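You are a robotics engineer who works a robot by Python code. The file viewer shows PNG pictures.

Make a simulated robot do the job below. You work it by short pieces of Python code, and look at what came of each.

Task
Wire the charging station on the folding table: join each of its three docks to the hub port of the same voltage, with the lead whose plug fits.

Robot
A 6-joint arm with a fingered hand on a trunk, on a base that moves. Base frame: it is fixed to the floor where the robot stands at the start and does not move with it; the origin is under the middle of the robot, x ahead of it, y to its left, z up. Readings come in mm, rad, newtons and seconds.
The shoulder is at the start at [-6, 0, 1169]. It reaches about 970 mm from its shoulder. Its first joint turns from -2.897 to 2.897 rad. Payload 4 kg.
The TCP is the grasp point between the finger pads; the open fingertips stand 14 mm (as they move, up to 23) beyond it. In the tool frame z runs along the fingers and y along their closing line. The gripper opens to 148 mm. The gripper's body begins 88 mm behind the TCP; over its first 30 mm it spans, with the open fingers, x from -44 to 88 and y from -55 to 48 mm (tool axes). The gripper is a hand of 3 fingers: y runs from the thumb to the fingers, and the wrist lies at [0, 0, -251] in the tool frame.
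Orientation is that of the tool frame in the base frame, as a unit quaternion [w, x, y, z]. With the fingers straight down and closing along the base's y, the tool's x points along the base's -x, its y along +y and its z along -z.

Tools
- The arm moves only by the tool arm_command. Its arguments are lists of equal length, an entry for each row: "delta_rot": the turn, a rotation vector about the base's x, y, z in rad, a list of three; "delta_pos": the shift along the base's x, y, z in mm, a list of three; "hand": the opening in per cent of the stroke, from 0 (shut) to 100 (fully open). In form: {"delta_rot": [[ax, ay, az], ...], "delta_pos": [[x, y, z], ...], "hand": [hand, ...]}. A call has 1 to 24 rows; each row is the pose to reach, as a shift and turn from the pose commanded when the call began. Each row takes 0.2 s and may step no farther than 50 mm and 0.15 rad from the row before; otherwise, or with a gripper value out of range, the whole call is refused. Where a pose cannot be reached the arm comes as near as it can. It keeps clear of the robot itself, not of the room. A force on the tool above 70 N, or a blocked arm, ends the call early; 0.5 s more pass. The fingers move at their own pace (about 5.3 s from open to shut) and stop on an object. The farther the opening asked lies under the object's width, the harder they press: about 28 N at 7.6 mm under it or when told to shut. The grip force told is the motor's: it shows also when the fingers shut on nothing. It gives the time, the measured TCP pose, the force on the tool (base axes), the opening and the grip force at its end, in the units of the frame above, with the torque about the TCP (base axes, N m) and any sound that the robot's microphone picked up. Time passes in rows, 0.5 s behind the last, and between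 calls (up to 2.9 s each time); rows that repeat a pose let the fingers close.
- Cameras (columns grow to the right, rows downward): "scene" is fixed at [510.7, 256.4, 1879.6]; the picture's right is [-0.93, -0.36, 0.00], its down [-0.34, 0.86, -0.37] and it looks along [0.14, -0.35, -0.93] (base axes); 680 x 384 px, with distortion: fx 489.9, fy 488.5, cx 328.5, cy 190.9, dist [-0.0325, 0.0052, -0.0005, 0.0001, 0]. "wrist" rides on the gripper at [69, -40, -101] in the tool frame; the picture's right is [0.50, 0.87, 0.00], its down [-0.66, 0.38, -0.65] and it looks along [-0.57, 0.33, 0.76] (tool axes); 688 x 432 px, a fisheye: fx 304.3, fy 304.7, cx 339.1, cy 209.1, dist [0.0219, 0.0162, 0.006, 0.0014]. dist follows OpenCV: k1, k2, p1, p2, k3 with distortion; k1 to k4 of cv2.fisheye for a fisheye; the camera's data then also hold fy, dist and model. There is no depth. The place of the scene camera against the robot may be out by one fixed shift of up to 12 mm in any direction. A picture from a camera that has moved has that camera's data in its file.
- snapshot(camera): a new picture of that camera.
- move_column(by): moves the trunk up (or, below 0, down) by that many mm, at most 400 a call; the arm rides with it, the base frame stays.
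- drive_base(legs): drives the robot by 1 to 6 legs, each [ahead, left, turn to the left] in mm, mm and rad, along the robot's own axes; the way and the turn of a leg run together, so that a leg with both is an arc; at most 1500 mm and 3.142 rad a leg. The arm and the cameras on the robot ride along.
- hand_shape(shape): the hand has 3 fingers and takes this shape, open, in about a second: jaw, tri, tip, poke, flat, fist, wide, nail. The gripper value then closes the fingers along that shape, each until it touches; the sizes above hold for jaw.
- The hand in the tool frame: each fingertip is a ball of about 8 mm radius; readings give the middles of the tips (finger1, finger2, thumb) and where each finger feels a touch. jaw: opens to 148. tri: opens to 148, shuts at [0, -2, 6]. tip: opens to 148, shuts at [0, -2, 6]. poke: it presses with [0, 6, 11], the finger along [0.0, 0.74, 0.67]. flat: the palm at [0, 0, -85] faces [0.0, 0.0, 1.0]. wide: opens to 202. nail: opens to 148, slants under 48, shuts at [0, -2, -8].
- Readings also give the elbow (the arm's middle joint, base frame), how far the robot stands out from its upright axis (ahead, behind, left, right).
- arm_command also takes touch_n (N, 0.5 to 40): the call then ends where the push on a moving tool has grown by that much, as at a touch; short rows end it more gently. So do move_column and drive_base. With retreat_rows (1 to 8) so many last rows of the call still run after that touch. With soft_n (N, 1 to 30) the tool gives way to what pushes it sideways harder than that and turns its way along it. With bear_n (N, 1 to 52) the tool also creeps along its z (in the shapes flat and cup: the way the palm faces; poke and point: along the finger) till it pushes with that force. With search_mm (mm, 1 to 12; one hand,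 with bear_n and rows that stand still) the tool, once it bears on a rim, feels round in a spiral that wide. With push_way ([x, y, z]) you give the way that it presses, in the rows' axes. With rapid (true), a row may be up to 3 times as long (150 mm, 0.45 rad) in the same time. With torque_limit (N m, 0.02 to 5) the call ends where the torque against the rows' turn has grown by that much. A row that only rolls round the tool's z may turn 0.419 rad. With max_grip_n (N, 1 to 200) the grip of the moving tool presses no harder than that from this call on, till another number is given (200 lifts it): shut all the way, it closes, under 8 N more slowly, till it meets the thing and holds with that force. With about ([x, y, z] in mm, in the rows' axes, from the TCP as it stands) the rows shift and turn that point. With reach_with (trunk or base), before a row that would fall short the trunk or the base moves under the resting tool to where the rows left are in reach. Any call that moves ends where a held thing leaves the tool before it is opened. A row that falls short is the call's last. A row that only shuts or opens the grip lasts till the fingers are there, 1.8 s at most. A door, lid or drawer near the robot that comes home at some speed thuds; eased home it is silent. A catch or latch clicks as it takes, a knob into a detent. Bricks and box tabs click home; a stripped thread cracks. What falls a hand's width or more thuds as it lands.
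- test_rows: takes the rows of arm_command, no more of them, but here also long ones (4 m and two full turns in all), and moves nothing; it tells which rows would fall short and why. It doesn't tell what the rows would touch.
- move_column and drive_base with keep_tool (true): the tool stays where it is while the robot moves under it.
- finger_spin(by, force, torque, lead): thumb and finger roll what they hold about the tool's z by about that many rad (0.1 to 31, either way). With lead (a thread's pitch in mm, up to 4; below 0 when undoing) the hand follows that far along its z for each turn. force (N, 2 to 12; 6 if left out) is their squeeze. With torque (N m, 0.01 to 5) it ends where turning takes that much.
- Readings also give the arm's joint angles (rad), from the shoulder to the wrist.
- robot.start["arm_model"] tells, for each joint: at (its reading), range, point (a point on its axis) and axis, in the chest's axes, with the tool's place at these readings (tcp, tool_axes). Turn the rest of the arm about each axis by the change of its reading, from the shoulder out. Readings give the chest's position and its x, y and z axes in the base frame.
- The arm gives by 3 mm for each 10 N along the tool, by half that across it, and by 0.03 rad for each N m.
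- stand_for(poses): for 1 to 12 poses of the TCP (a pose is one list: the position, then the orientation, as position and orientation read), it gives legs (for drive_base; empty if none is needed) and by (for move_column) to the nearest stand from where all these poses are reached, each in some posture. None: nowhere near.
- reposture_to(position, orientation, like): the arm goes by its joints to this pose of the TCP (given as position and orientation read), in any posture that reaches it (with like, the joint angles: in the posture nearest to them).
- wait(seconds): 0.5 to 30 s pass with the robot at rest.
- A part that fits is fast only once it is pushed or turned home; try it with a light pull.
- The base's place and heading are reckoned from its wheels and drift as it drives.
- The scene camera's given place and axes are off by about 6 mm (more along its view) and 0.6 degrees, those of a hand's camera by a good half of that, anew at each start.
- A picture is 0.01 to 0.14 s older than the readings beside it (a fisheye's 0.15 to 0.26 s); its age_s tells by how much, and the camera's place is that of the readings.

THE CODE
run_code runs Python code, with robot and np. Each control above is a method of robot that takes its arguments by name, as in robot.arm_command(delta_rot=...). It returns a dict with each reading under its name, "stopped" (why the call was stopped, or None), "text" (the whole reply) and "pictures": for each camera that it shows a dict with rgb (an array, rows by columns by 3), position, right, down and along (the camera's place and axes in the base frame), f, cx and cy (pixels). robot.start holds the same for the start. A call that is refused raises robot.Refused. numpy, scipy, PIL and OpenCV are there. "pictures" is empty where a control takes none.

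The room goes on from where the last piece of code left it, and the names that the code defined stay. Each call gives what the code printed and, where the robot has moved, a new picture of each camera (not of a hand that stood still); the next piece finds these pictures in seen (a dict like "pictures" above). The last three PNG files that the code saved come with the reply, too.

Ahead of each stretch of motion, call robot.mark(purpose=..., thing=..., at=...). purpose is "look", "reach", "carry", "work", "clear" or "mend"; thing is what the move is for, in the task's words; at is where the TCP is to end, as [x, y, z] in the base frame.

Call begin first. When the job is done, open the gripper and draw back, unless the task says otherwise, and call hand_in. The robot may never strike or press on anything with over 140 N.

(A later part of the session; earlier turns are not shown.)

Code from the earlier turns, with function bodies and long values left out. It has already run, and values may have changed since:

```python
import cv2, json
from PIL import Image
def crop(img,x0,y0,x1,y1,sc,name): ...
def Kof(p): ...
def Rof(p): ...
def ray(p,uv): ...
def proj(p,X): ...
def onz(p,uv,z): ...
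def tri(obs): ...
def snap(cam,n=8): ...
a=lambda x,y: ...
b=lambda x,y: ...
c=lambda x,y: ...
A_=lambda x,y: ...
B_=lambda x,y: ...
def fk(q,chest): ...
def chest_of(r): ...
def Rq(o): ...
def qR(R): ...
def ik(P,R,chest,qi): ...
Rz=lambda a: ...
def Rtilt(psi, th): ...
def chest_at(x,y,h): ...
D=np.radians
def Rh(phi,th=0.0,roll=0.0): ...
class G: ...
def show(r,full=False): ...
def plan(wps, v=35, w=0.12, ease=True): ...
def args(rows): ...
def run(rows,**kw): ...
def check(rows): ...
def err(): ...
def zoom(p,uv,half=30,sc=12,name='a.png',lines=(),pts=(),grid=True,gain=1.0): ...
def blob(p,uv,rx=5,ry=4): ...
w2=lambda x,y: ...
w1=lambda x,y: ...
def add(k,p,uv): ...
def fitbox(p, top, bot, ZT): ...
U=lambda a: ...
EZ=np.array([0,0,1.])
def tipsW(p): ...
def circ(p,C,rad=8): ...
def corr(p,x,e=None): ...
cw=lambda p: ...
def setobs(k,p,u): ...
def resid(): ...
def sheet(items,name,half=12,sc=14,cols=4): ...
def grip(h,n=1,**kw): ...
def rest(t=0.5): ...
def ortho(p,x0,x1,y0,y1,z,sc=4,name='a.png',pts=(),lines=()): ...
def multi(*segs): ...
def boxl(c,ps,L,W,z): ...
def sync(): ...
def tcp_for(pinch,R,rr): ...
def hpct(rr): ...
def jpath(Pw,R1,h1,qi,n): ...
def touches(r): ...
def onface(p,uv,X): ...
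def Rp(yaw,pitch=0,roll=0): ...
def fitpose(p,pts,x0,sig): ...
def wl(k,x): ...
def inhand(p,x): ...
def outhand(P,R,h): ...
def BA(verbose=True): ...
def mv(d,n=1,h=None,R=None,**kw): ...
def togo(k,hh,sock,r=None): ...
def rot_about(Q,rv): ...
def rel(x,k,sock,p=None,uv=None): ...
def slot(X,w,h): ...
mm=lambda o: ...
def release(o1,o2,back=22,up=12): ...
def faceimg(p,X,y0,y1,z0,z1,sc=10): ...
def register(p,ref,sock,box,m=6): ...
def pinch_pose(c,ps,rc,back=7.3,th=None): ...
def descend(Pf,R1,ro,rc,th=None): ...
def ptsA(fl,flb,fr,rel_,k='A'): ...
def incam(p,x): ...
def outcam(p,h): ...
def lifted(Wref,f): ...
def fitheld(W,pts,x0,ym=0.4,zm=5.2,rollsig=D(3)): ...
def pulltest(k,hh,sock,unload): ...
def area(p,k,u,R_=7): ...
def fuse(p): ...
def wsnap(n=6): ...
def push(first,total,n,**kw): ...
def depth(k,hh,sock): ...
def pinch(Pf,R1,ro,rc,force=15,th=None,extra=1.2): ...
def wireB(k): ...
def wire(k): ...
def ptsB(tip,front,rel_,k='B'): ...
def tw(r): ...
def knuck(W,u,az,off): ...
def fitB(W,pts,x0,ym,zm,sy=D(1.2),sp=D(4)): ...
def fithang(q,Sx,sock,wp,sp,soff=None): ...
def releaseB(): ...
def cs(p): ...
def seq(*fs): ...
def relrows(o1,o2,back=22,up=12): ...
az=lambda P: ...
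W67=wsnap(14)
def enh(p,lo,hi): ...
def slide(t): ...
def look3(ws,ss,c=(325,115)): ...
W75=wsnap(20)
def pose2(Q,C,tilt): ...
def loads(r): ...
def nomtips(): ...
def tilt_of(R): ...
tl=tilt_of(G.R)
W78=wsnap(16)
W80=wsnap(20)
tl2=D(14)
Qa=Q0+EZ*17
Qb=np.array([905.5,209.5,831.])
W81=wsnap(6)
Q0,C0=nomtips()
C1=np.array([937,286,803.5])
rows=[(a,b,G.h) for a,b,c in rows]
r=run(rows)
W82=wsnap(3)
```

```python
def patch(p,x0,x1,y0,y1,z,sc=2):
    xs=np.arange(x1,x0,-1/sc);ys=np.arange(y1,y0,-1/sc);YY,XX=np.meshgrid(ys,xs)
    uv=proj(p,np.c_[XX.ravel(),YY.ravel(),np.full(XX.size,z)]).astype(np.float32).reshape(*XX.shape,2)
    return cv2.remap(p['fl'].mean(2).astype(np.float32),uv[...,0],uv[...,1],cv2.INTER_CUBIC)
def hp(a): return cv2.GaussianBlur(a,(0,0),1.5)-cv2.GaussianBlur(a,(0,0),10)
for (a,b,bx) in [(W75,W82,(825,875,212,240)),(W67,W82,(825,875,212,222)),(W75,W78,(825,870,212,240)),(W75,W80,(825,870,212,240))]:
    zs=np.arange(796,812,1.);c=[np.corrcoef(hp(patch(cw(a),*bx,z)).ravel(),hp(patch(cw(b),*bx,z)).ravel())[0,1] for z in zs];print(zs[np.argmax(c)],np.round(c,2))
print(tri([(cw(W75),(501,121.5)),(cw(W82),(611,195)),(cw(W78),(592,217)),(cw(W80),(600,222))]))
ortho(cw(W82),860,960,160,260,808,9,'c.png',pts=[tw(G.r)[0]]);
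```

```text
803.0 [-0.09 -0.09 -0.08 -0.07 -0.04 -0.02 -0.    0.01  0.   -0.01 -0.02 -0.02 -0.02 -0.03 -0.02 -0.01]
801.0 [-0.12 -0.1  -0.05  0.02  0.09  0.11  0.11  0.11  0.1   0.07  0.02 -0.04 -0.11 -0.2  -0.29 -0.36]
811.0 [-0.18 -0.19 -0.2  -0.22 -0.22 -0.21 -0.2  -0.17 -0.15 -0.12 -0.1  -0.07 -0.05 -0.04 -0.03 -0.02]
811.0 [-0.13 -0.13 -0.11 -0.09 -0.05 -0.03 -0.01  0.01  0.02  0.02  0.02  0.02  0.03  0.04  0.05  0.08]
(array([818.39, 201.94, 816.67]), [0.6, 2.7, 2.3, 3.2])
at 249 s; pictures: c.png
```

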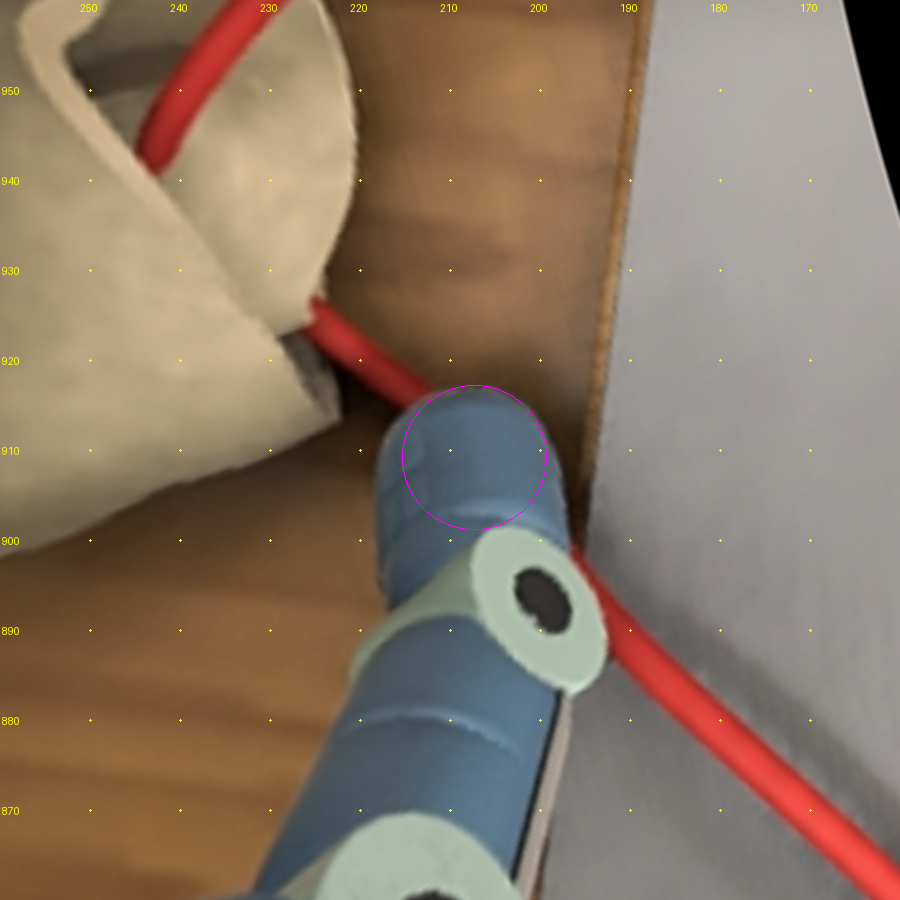

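```python
Q0,C0=nomtips()
rows=[pose2(Q0-EZ*7*t+[1*t,0,0],C0+EZ*.5*t,tl2) for t in (.5,1)];rows=[(a,b,G.h) for a,b,c in rows]
r=run(rows);show(r);print(tw(r));loads(r);W83=wsnap(3)
ortho(cw(W83),860,960,160,260,806,9,'c.png',pts=[tw(G.r)[0]]);
```

```text
time: 249.8
position: [943.5, 240.8, 825.3]
orientation: [0.097, -0.583, 0.803, -0.079]
wrist_force: [-1.9, -6.1, 33.5]
torque: [0.29, 0.7, -0.08]
grip_width: 79.0
gripper_force: 0.1
fingertips: [[41.4, 24.2, 4.7], [-40.5, 22.0, 6.5], [-0.3, -47.5, 6.0]]
joint angles: [-0.134, 0.878, 0.0, 1.73, -0.253, 0.23, -2.454]
joints allow a turn about the tool's z of: [5.411, -0.698]
chest position: [339.8, 175.3, 1172.4]
[[909.9  208.8  812.31]
 [937.07 286.01 816.3 ]
 [988.81 226.37 830.9 ]]
F [-1.9 -6.1 33.5] on cloth finger (perp) [ 2.3  -1.79 19.01] resid torque 44.490142528000504
at 250 s; pictures: scene, wrist, c.png
```

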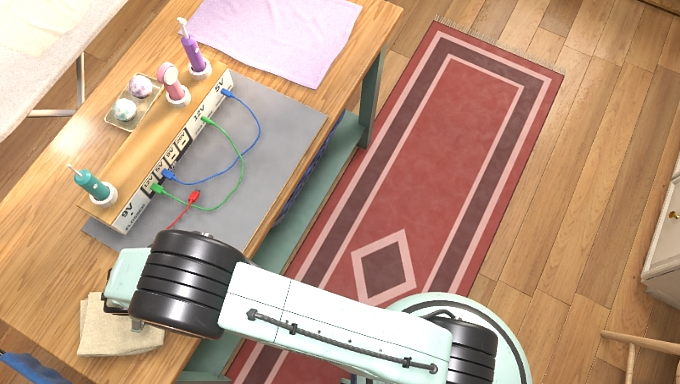

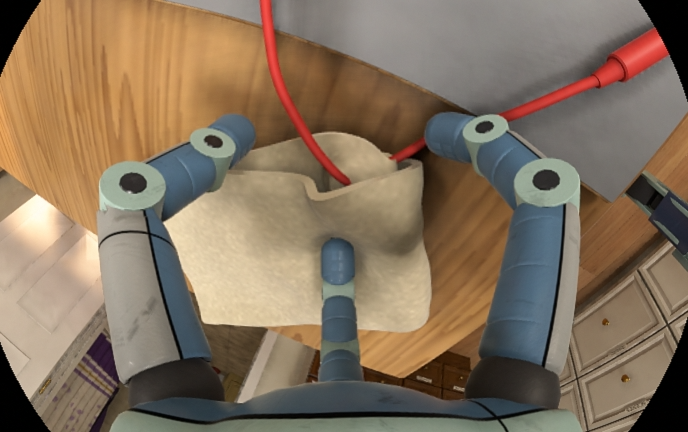

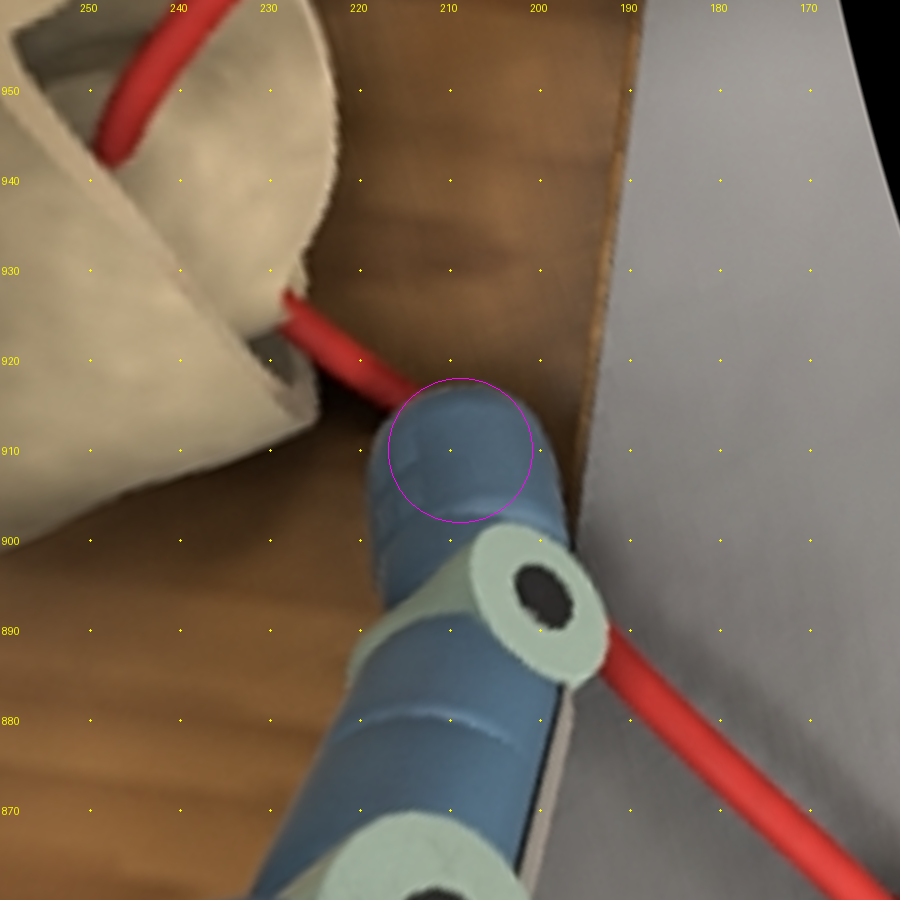

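```python
Q0,C0=nomtips();d=C0-Q0;rho=np.hypot(*d[:2]);th0=np.arctan2(d[1],d[0]);print(rho,np.degrees(th0))
sw=[1,2,1,0,-1,-2,-1,0]*3;rows=[]
for i in range(21):
    rr=rho+2.65*(i+1);C=Q0+U(th0+D(7.3)*sw[i])*rr;C[2]=C0[2]-2.5*(i+1)/21
    rows.append(pose2(Q0,C,tl2))
rows+=[(rows[-1][0]+EZ*z,rows[-1][1],rows[-1][2]) for z in (0,6,10)]
print(check(rows)[:, 3:].T)
r=run(rows);show(r);print(tw(r));loads(r);W84=wsnap(3)
Image.fromarray(W84['rgb']).resize((1376,864),Image.BICUBIC).save('a.png')
```

```text
83.5226671222215 72.46056298281786
[[-0.23 -0.1  -0.25 -0.35 -0.41 -0.45 -0.41 -0.36 -0.29 -0.18 -0.29 -0.36 -0.41 -0.43 -0.4  -0.37 -0.31 -0.23 -0.31 -0.36 -0.39 -0.39 -0.39 -0.38]
 [ 0.21  0.2   0.22  0.26  0.3   0.35  0.32  0.28  0.25  0.23  0.26  0.3   0.35  0.4   0.36  0.32  0.29  0.26  0.3   0.34  0.39  0.39  0.4   0.4 ]
 [-2.6  -2.86 -2.58 -2.35 -2.17 -2.01 -2.17 -2.34 -2.53 -2.76 -2.52 -2.33 -2.17 -2.03 -2.17 -2.32 -2.5  -2.69 -2.49 -2.32 -2.17 -2.17 -2.18 -2.19]
 [ 0.    0.    0.    0.    0.    0.    0.    0.    0.    0.    0.    0.    0.    0.    0.    0.    0.    0.    0.    0.    0.    0.    0.    0.  ]]
time: 255.2
position: [975.8, 257.6, 827.1]
orientation: [0.083, -0.533, 0.836, -0.095]
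wrist_force: [-0.4, 3.5, 5.6]
torque: [0.72, -0.07, -0.01]
grip_width: 145.8
gripper_force: 0.1
fingertips: [[75.9, 45.5, 1.9], [-74.1, 39.2, 5.0], [-0.3, -80.1, 5.8]]
joint angles: [-0.178, 0.929, 0.0, 1.581, -0.356, 0.358, -2.211]
joints allow a turn about the tool's z of: [5.061, -0.873]
chest position: [342.5, 176.1, 1171.3]
[[ 904.7   207.35  811.15]
 [ 973.58  340.72  815.34]
 [1047.52  224.37  841.33]]
F [-0.4  3.5  5.6] on cloth finger (perp) [-1.62  0.62  6.89] resid torque 3.7764602241669096
at 255 s; pictures: scene, wrist, a.png
```

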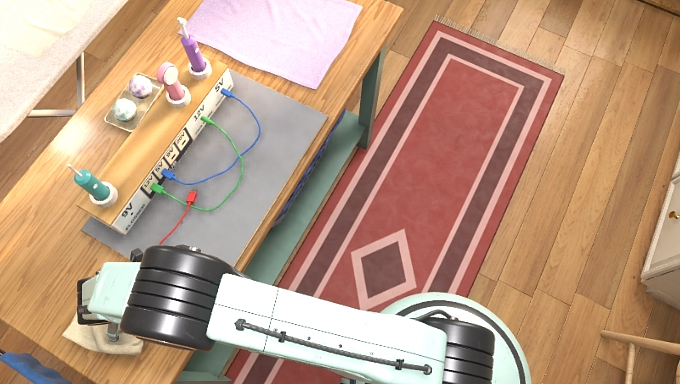

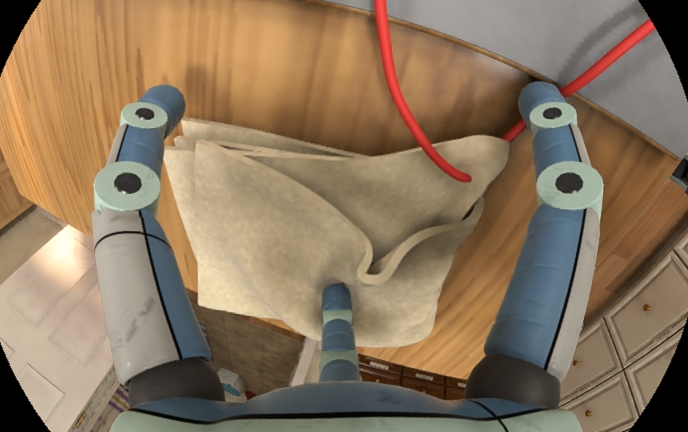

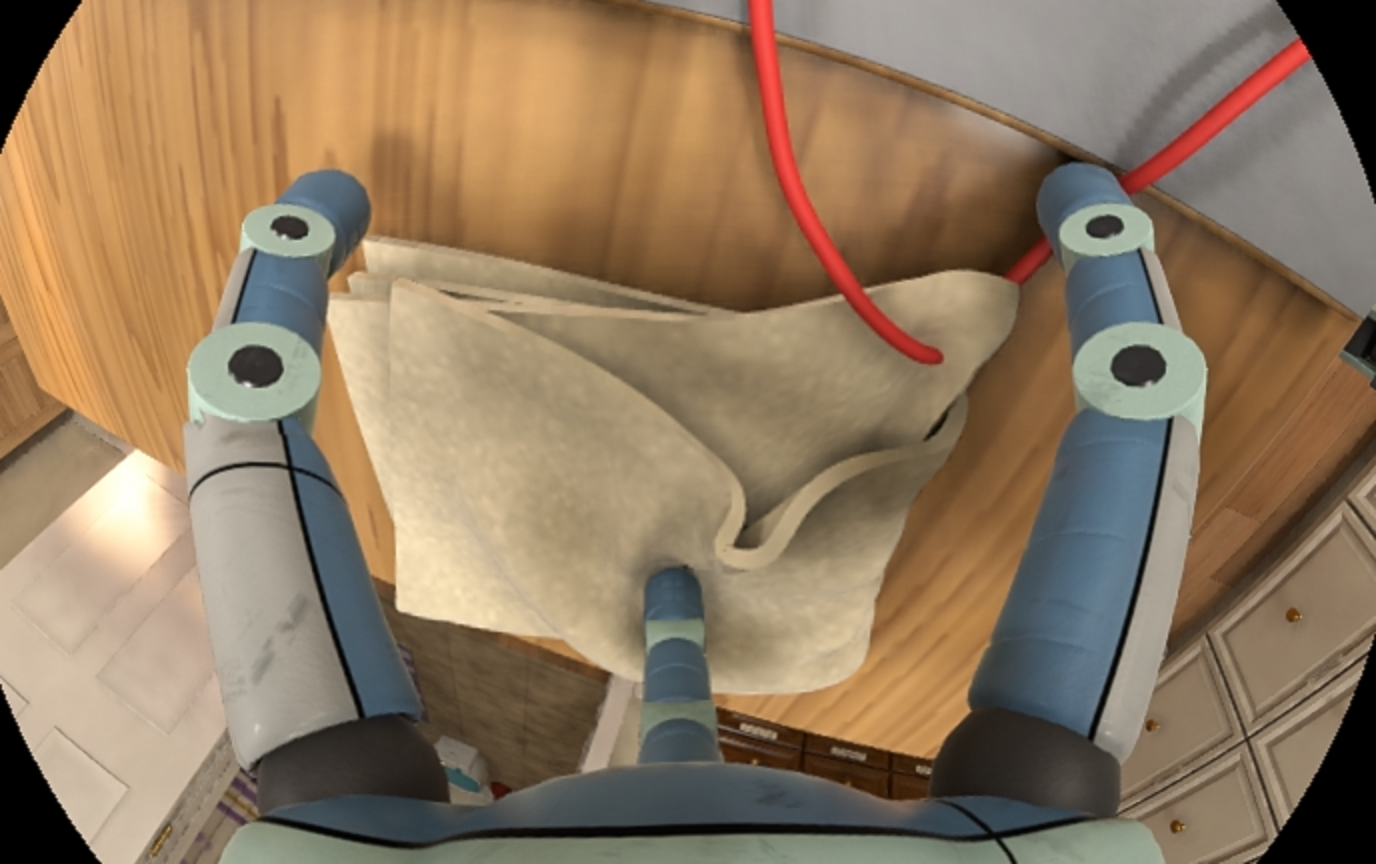

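```python
P=G.P.copy();R=G.R;Q0,C0=nomtips()
rows=[(P+EZ*z,R,G.h) for z in (8,20)]
Qa,Ca=Q0+EZ*26,C0+EZ*34;Qb=np.array([905,200,838.]);Cb=np.array([955,268,846.])
rows+=[pose2(Qa+(Qb-Qa)*t,Ca+(Cb-Ca)*t+EZ*10*np.sin(np.pi*t),tl2) for t in np.linspace(0,1,12)]
r=run(rows);rest();show(G.r);print(tw(G.r));W85=wsnap(6);S85,_=snap('scene')
Image.fromarray(W85['rgb']).resize((1376,864),Image.BICUBIC).save('a.png')
ortho(cw(W85),830,1050,130,350,816,4.5,'c.png',pts=[tw(G.r)[0],tw(G.r)[1]]);
```

```text
time: 259.3
position: [946.6, 217.9, 850.7]
orientation: [0.102, -0.443, 0.886, -0.089]
wrist_force: [0.3, 0.7, 0.0]
mean force: [-0.2, -0.06, -0.02]
torque: [0.0, -0.05, -0.01]
grip_width: 81.2
gripper_force: 0.1
fingertips: [[42.5, 24.5, 6.2], [-42.1, 24.6, 5.7], [-0.2, -48.4, 6.9]]
joint angles: [-0.117, 0.819, 0.0, 1.756, -0.407, 0.265, -2.002]
chest position: [342.6, 176.7, 1172.5]
[[904.49 197.83 834.31]
 [953.9  265.89 843.4 ]
 [985.64 188.97 856.09]]
at 259 s; pictures: scene, wrist, a.png, c.png
```

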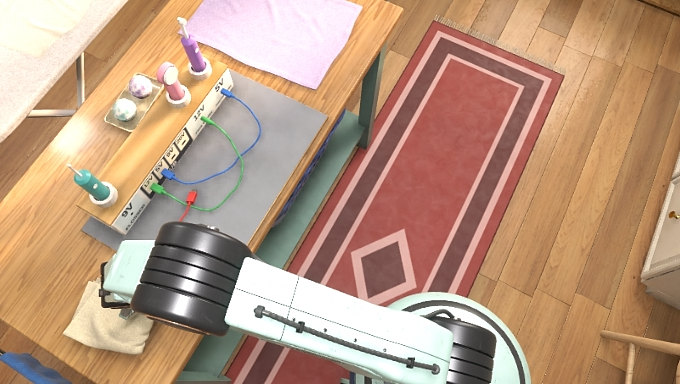

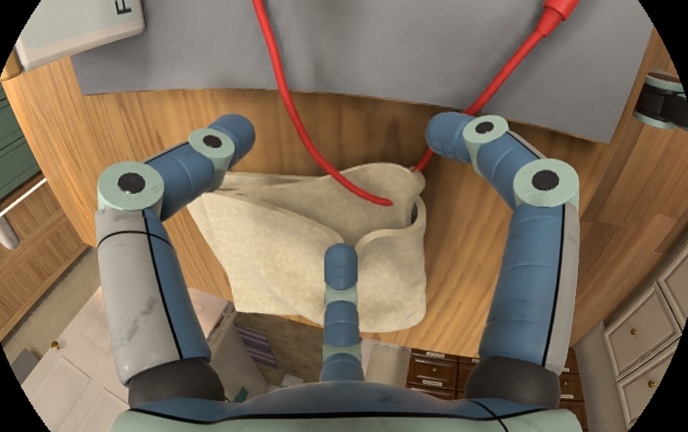

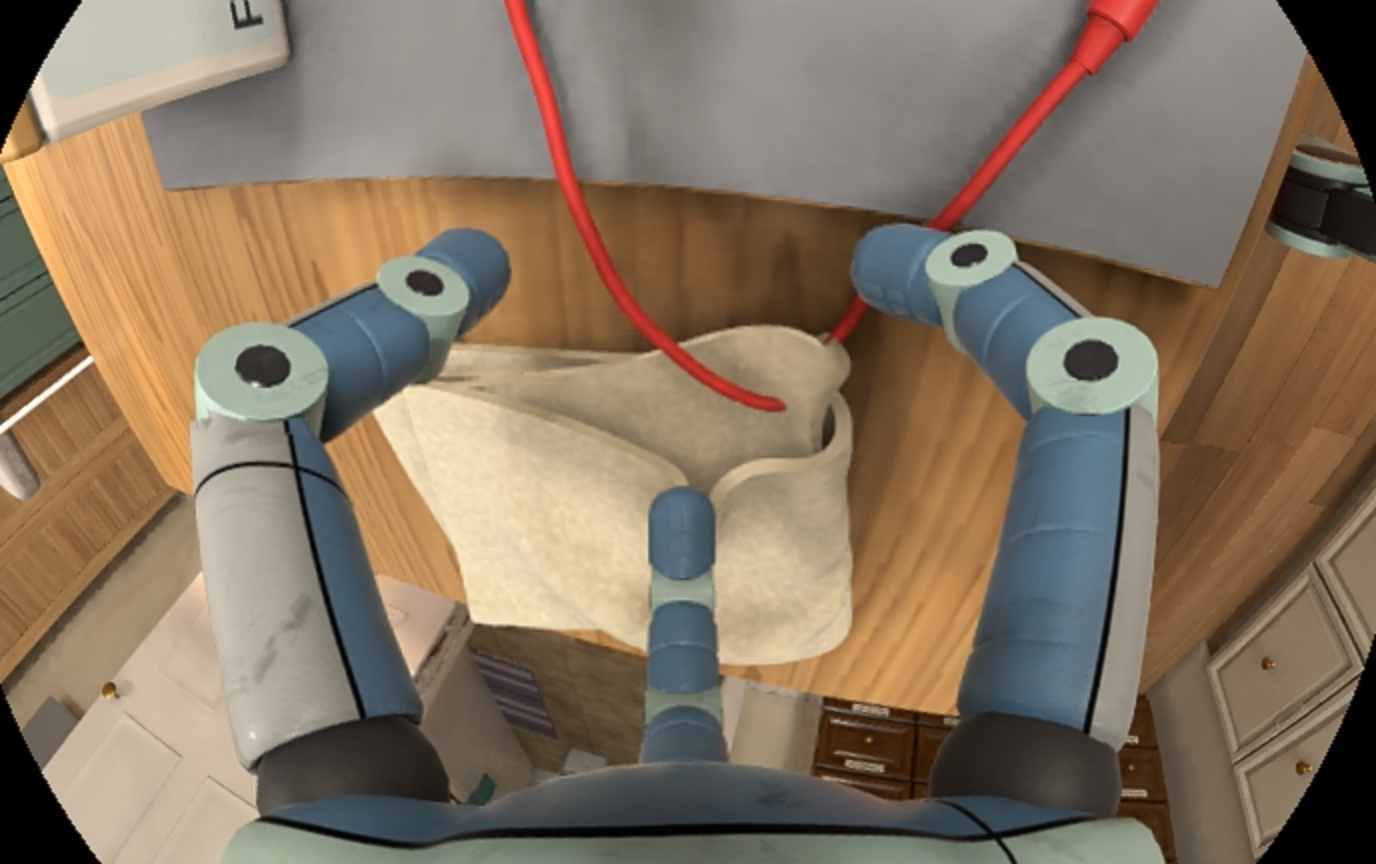

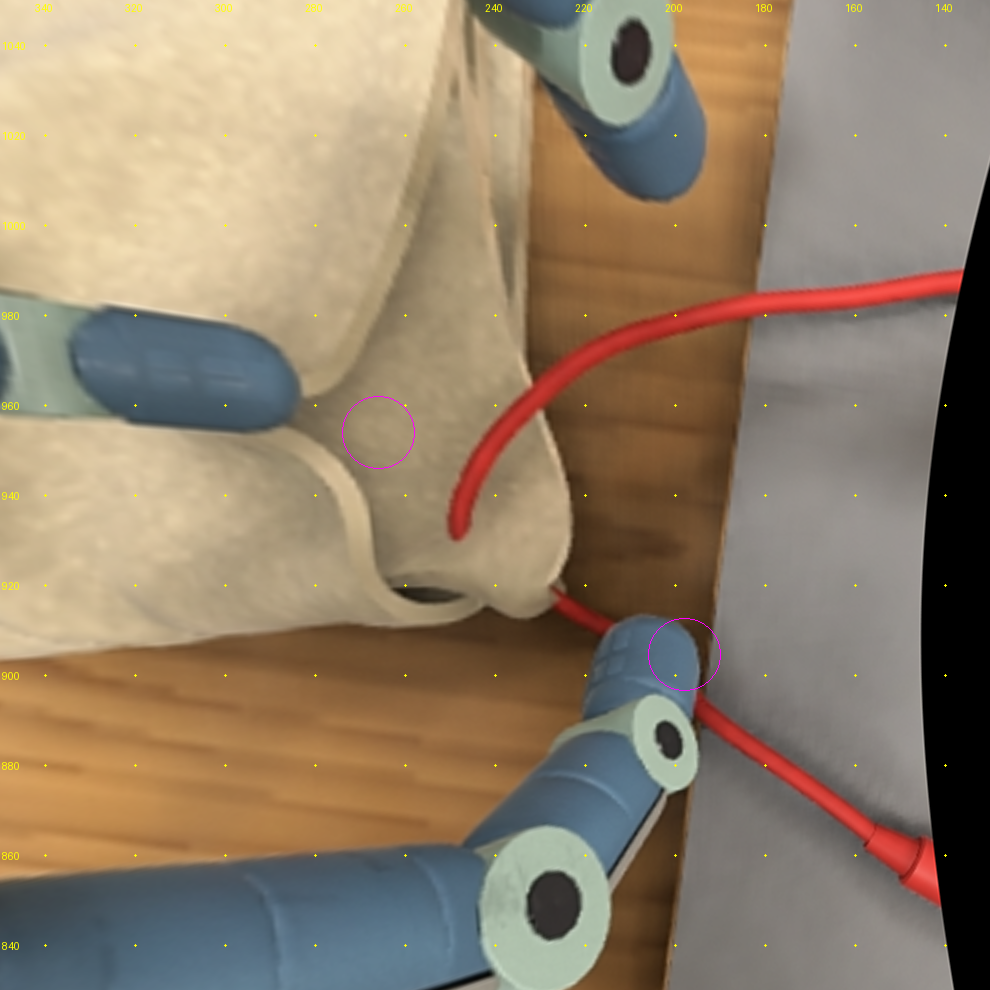

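```python
qx,qy=905.5,208.5;cx,cy=952,263
rows=[pose2([905.5,204,834],[953,264,838],tl2),pose2([qx,qy,829],[cx,cy,830],tl2)]
hh=rows[-1][2]
rows+=[pose2([qx,qy,zq],[cx,cy,zc],tl2)[:2]+(hh,) for zq,zc in [(824,825),(819,820),(814,815),(809,810),(804,804.5),(799.8,799.8)]]
r=run(rows);show(r);print(tw(r));loads(r);W86=wsnap(3)
Image.fromarray(W86['rgb']).resize((1376,864),Image.BICUBIC).save('a.png')
ortho(cw(W86),860,980,160,290,805,7,'c.png',pts=list(tw(G.r)[:2]));
```

```text
time: 261.4
position: [941.2, 226.0, 821.8]
orientation: [0.059, -0.415, 0.902, -0.104]
wrist_force: [-3.6, 1.8, 32.8]
torque: [0.52, 0.43, 0.02]
grip_width: 66.2
gripper_force: 0.1
fingertips: [[35.8, 19.2, 4.7], [-33.8, 17.3, 4.4], [0.0, -42.3, 5.9]]
joint angles: [-0.159, 0.906, 0.0, 1.672, -0.517, 0.37, -1.808]
joints allow a turn about the tool's z of: [4.712, -1.222]
chest position: [339.8, 175.6, 1172.3]
[[904.75 210.28 811.97]
 [951.23 262.07 814.11]
 [973.48 198.37 826.08]]
F [-3.6  1.8 32.8] on cloth finger (perp) [-1.89  0.92 18.68] resid torque 57.0693614577339
at 261 s; pictures: scene, wrist, a.png, c.png
```

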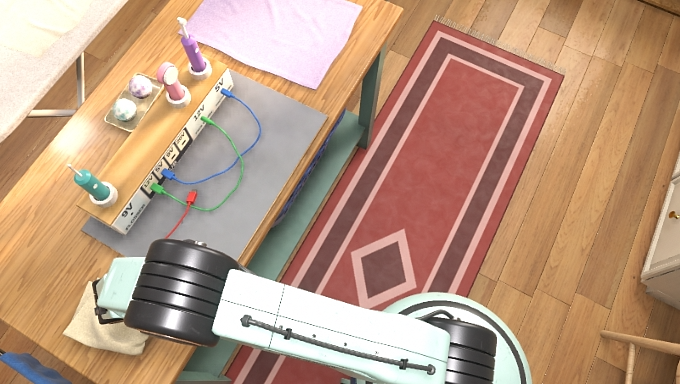

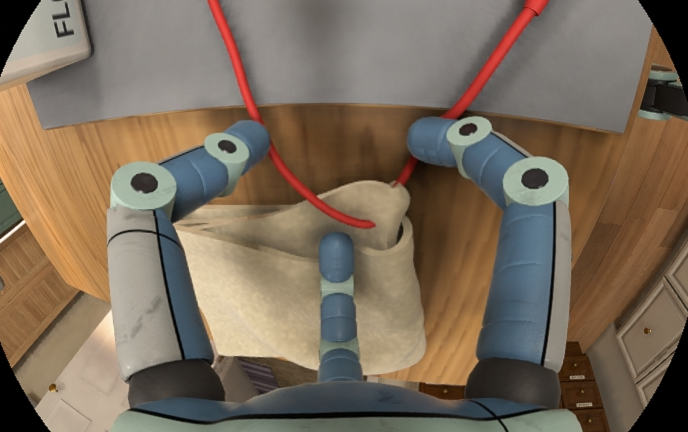

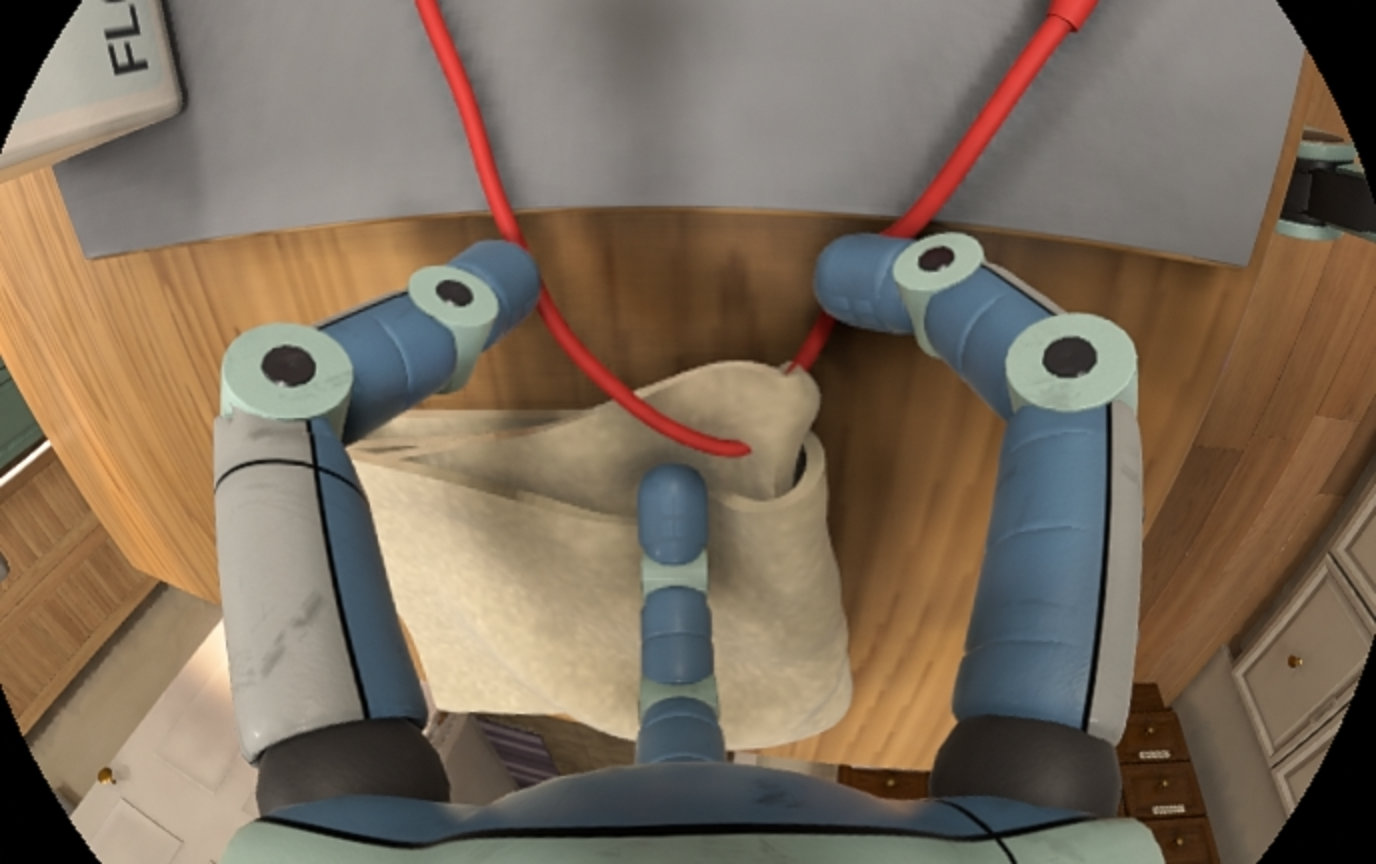

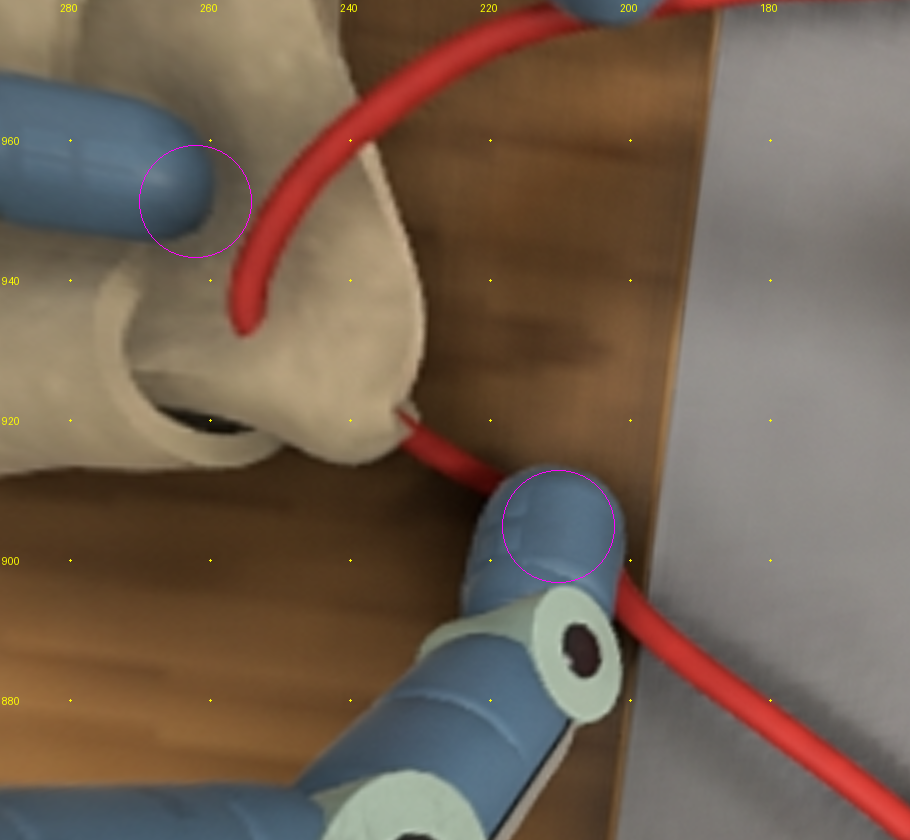

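```python
Q0,C0=nomtips();d=C0-Q0;rho=np.hypot(*d[:2]);th0=np.arctan2(d[1],d[0]);print(rho,np.degrees(th0))
sw=[1,2,1,0,-1,-2,-1,0]*3;rows=[];n=16
for i in range(n):
    k=min(1,(i+1)/5);rr=rho+2.65*(i+1);C=Q0+U(th0+D(7)*sw[i]+D(9)*(i+1)/n)*rr;C[2]=C0[2]-4*k-2*(i+1)/n
    rows.append(pose2(Q0-EZ*2*k,C,tl2))
rows+=[(rows[-1][0]+EZ*z,rows[-1][1],rows[-1][2]) for z in (0,6,10)]
r=run(rows);show(r);print(tw(r));loads(r);W87=wsnap(1)
Image.fromarray(W87['rgb']).resize((1376,864),Image.BICUBIC).save('a.png')
```

```text
71.64634557789157 49.528824236932536
time: 265.7
position: [964.1, 247.1, 820.5]
orientation: [0.054, -0.485, 0.866, -0.113]
wrist_force: [6.8, 8.7, 5.6]
torque: [0.11, 0.16, -0.39]
grip_width: 122.4
gripper_force: 0.0
fingertips: [[68.0, 35.9, 3.4], [-90.5, 38.9, -5.8], [0.1, -65.8, 5.8]]
touch: [[77.0, 37.2, 3.6], -, -]
joint angles: [-0.188, 0.939, 0.0, 1.581, -0.482, 0.422, -1.976]
joints allow a turn about the tool's z of: [4.887, -1.047]
chest position: [343.0, 178.6, 1172.1]
[[ 899.46  206.82  809.4 ]
 [ 978.18  344.61  815.02]
 [1019.65  212.99  831.19]]
F [6.8 8.7 5.6] on cloth finger (perp) [ 0.54 -0.35  1.15] resid torque 17.800823793086217
at 266 s; pictures: scene, wrist, a.png
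```

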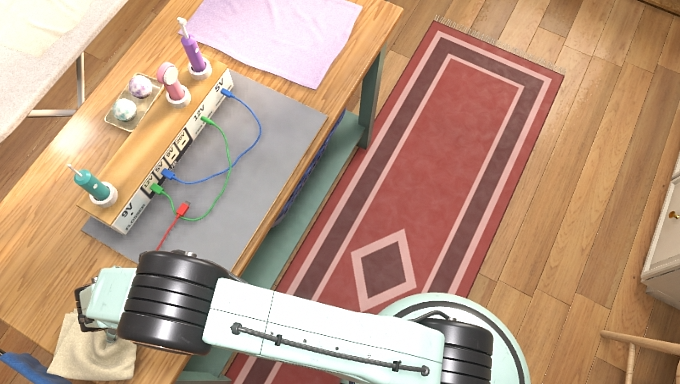

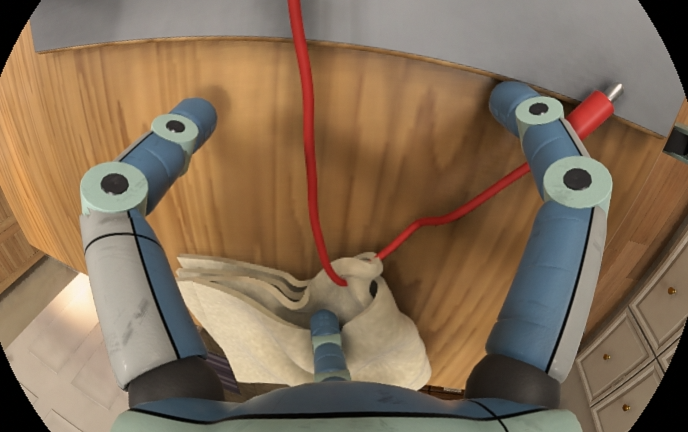

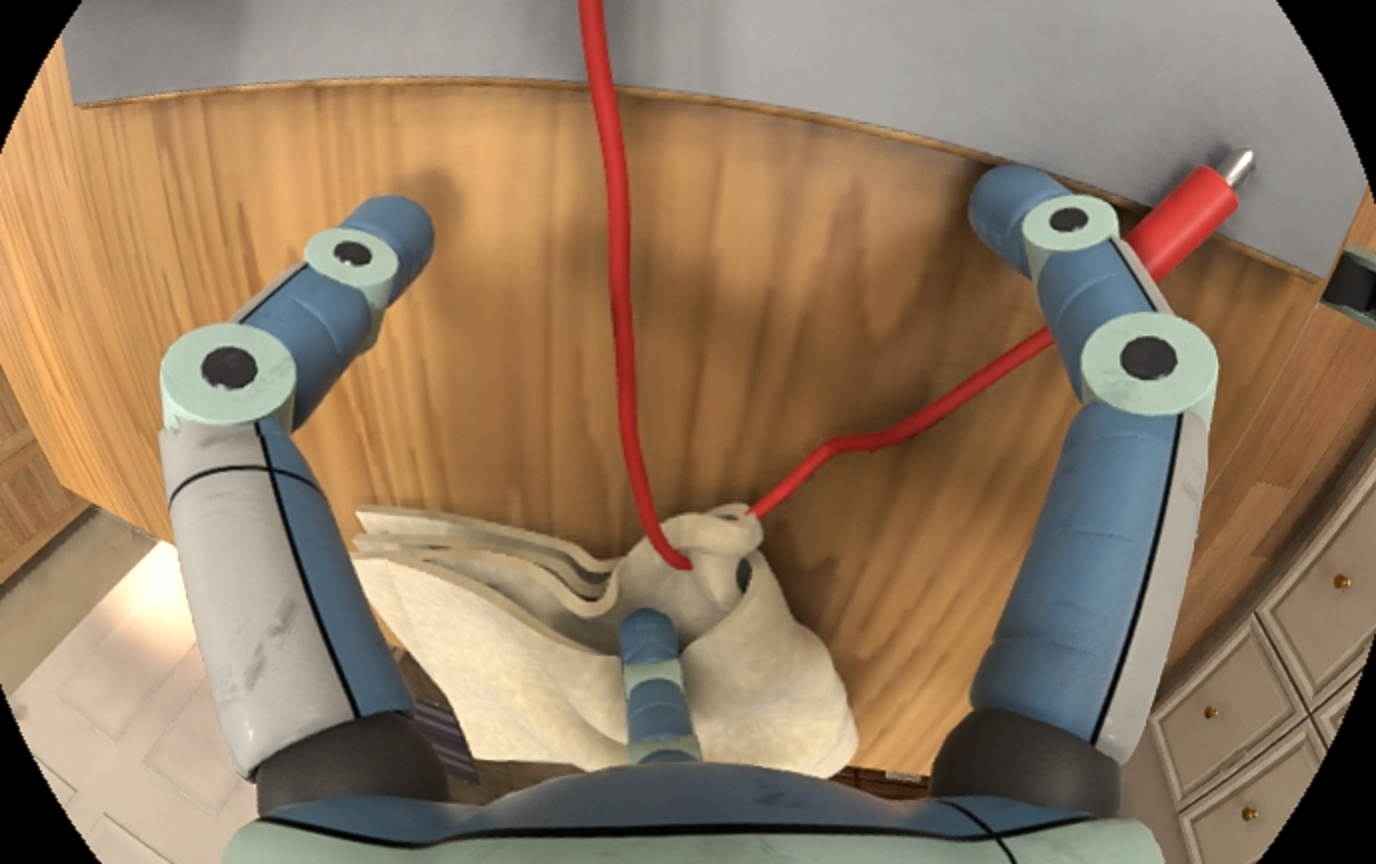

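```python
rest(1.5);show(G.r);print(tw(G.r));loads(G.r);W88=wsnap(6);S88,_=snap('scene')
Image.fromarray(W88['rgb']).resize((1376,864),Image.BICUBIC).save('a.png')
ortho(cs(S88),760,1130,-110,480,815,2.3,'b.png');
```

```text
time: 268.8
position: [963.7, 242.6, 826.1]
orientation: [0.067, -0.483, 0.867, -0.106]
wrist_force: [-0.3, 0.6, 18.9]
mean force: [0.98, 2.92, 19.69]
torque: [1.25, -0.07, -0.06]
grip_width: 112.9
gripper_force: 0.1
fingertips: [[57.0, 31.7, 6.1], [-54.0, 30.8, 5.9], [0.1, -65.8, 5.8]]
joint angles: [-0.176, 0.923, 0.0, 1.604, -0.452, 0.387, -2.007]
chest position: [340.4, 175.7, 1172.3]
[[ 909.04  209.57  811.53]
 [ 967.99  303.61  813.48]
 [1019.05  208.18  836.82]]
F [ 0.98  2.92 19.69] on cloth finger (perp) [-0.69  0.03 19.38] resid torque 23.022739733067965
at 269 s; pictures: scene, wrist, a.png, b.png
```

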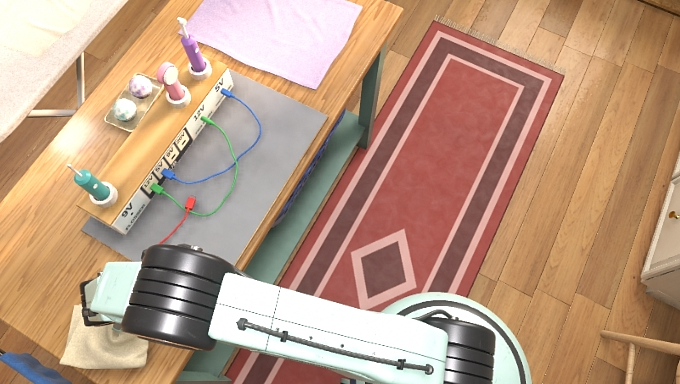

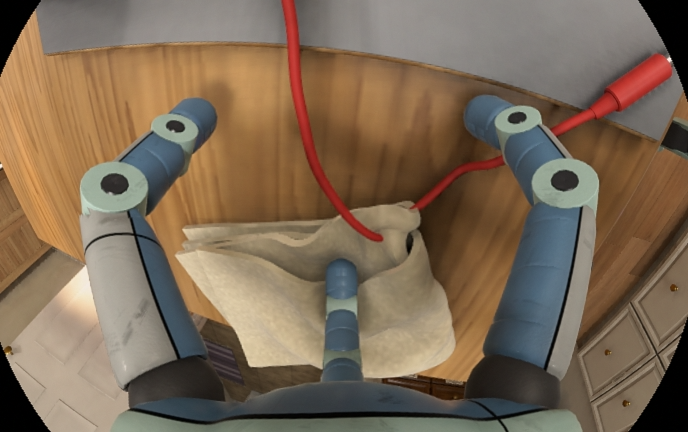

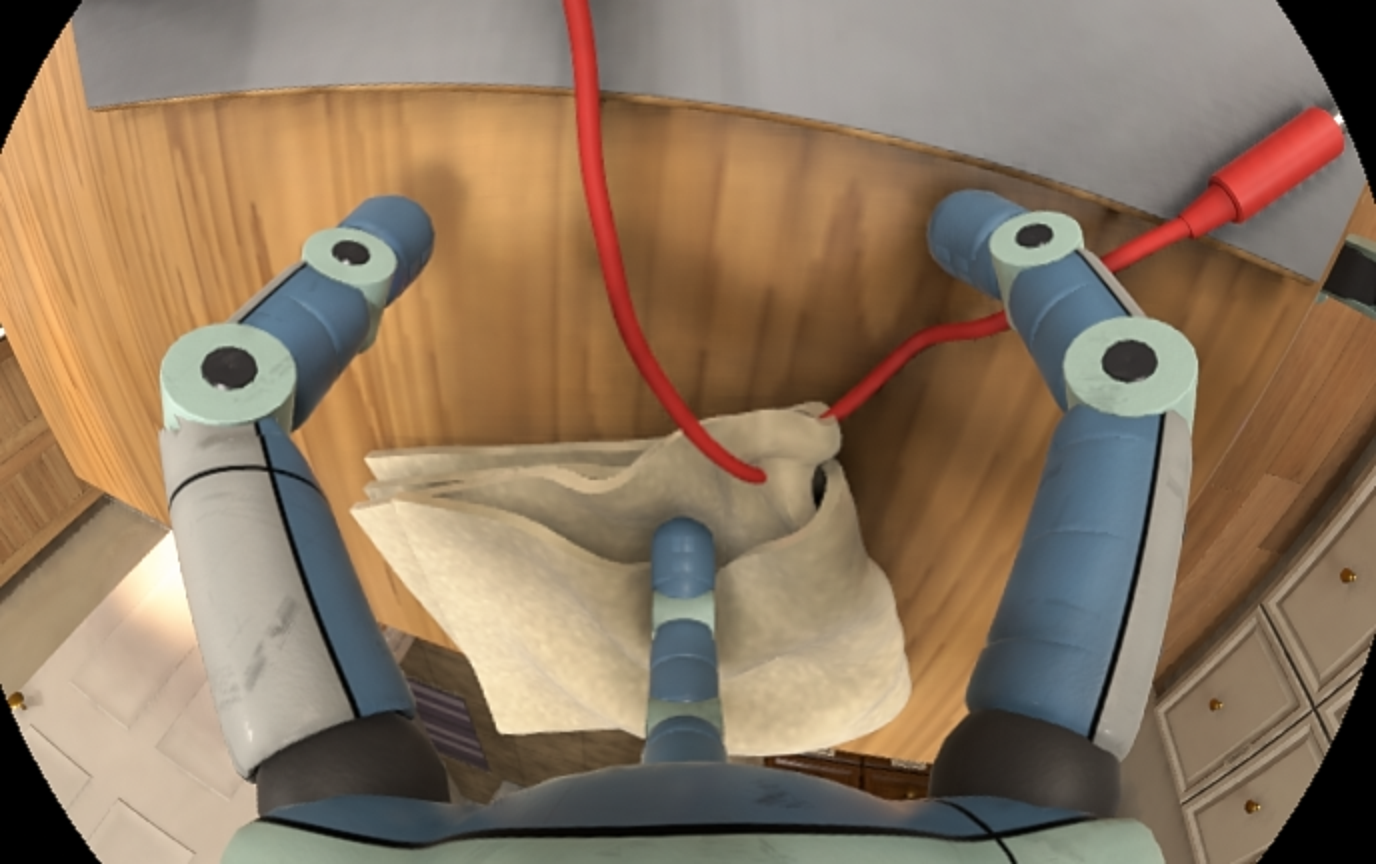

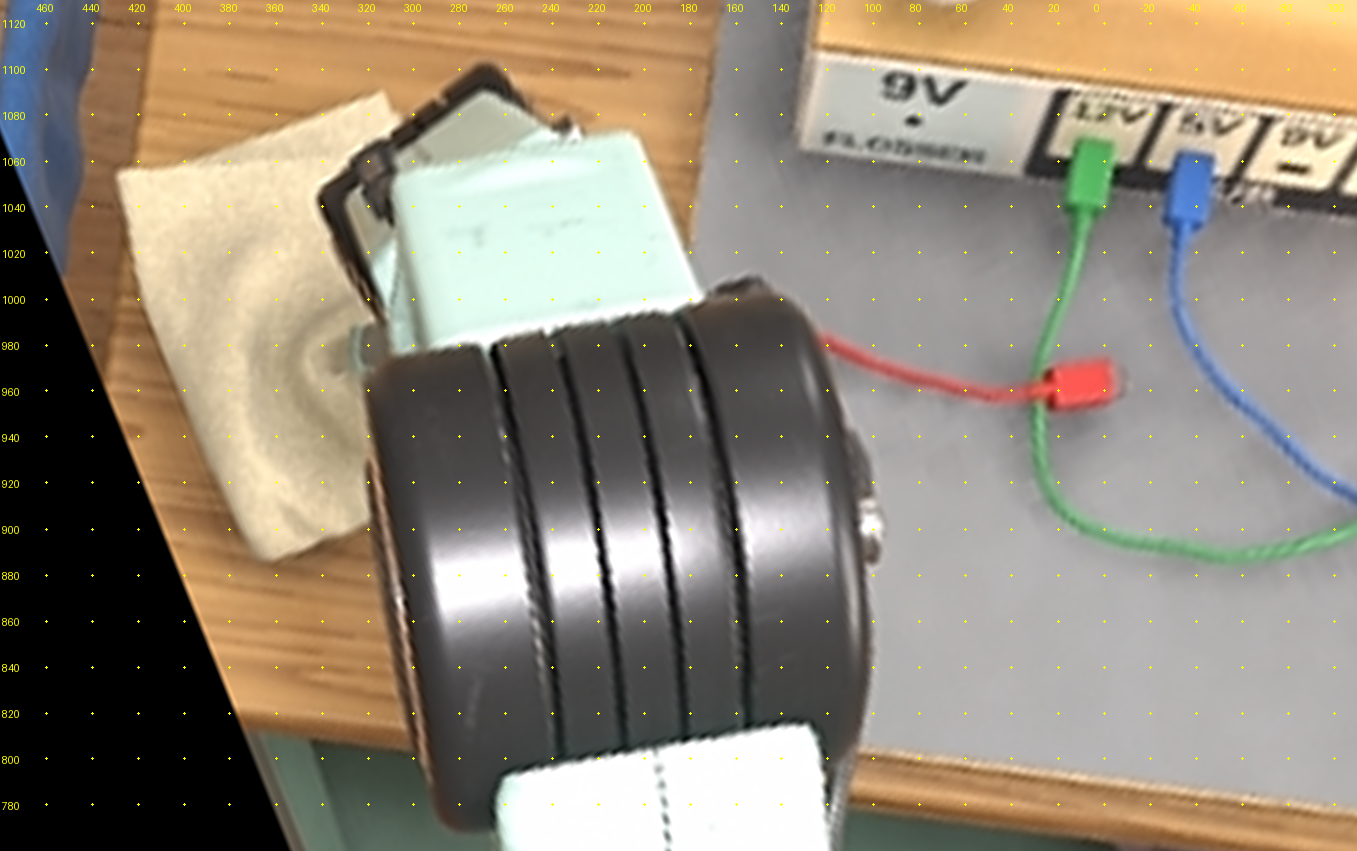

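```python
Q0,C0=nomtips();print(Q0,C0);d=Q0-C0;rho=np.hypot(*d[:2]);th0=np.arctan2(d[1],d[0]);hh=G.h
def hold2(C,th,dzq):
    L=np.linalg.norm(d);Q=C+U(th)*np.sqrt(L*L-dzq*dzq)+EZ*dzq;return pose2(Q,C,tl2)[:2]+(hh,)
C1=np.array([C0[0],C0[1],811.])
rows=[hold2(C0+(C1-C0)*t,th0,d[2]+(25-d[2])*t) for t in (.5,1)]
rows+=[hold2(C1+np.array([10,20,0])*t,th0-D(20)*t,25) for t in np.linspace(0,1,6)[1:]]
robot.mark(purpose="mend",thing="red lead's round plug to the mat's edge",at=rows[-1][0].tolist())
r=run(rows);rest();show(G.r);print(tw(G.r));W89=wsnap(6);S89,_=snap('scene')
Image.fromarray(W89['rgb']).resize((1376,864),Image.BICUBIC).save('a.png')
ortho(cw(W89),800,1000,140,340,818,5,'c.png');
```

```text
[905.5 208.5 807.8] [965.04 305.77 803.8 ]
time: 271.3
position: [952.7, 269.7, 838.9]
orientation: [-0.051, -0.339, 0.927, -0.15]
wrist_force: [-2.3, -2.8, 9.6]
mean force: [-2.42, -3.13, 10.75]
torque: [0.52, -0.2, 0.06]
grip_width: 115.4
gripper_force: 0.0
fingertips: [[57.0, 31.7, 6.1], [-59.6, 33.9, 4.8], [0.1, -65.8, 5.8]]
joint angles: [-0.286, 1.018, 0.0, 1.344, -0.436, 0.852, -1.674]
chest position: [340.8, 175.5, 1172.3]
[[888.73 255.8  836.58]
 [976.48 329.35 814.38]
 [995.05 220.12 849.45]]
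at 271 s; pictures: scene, wrist, a.png, c.png
```

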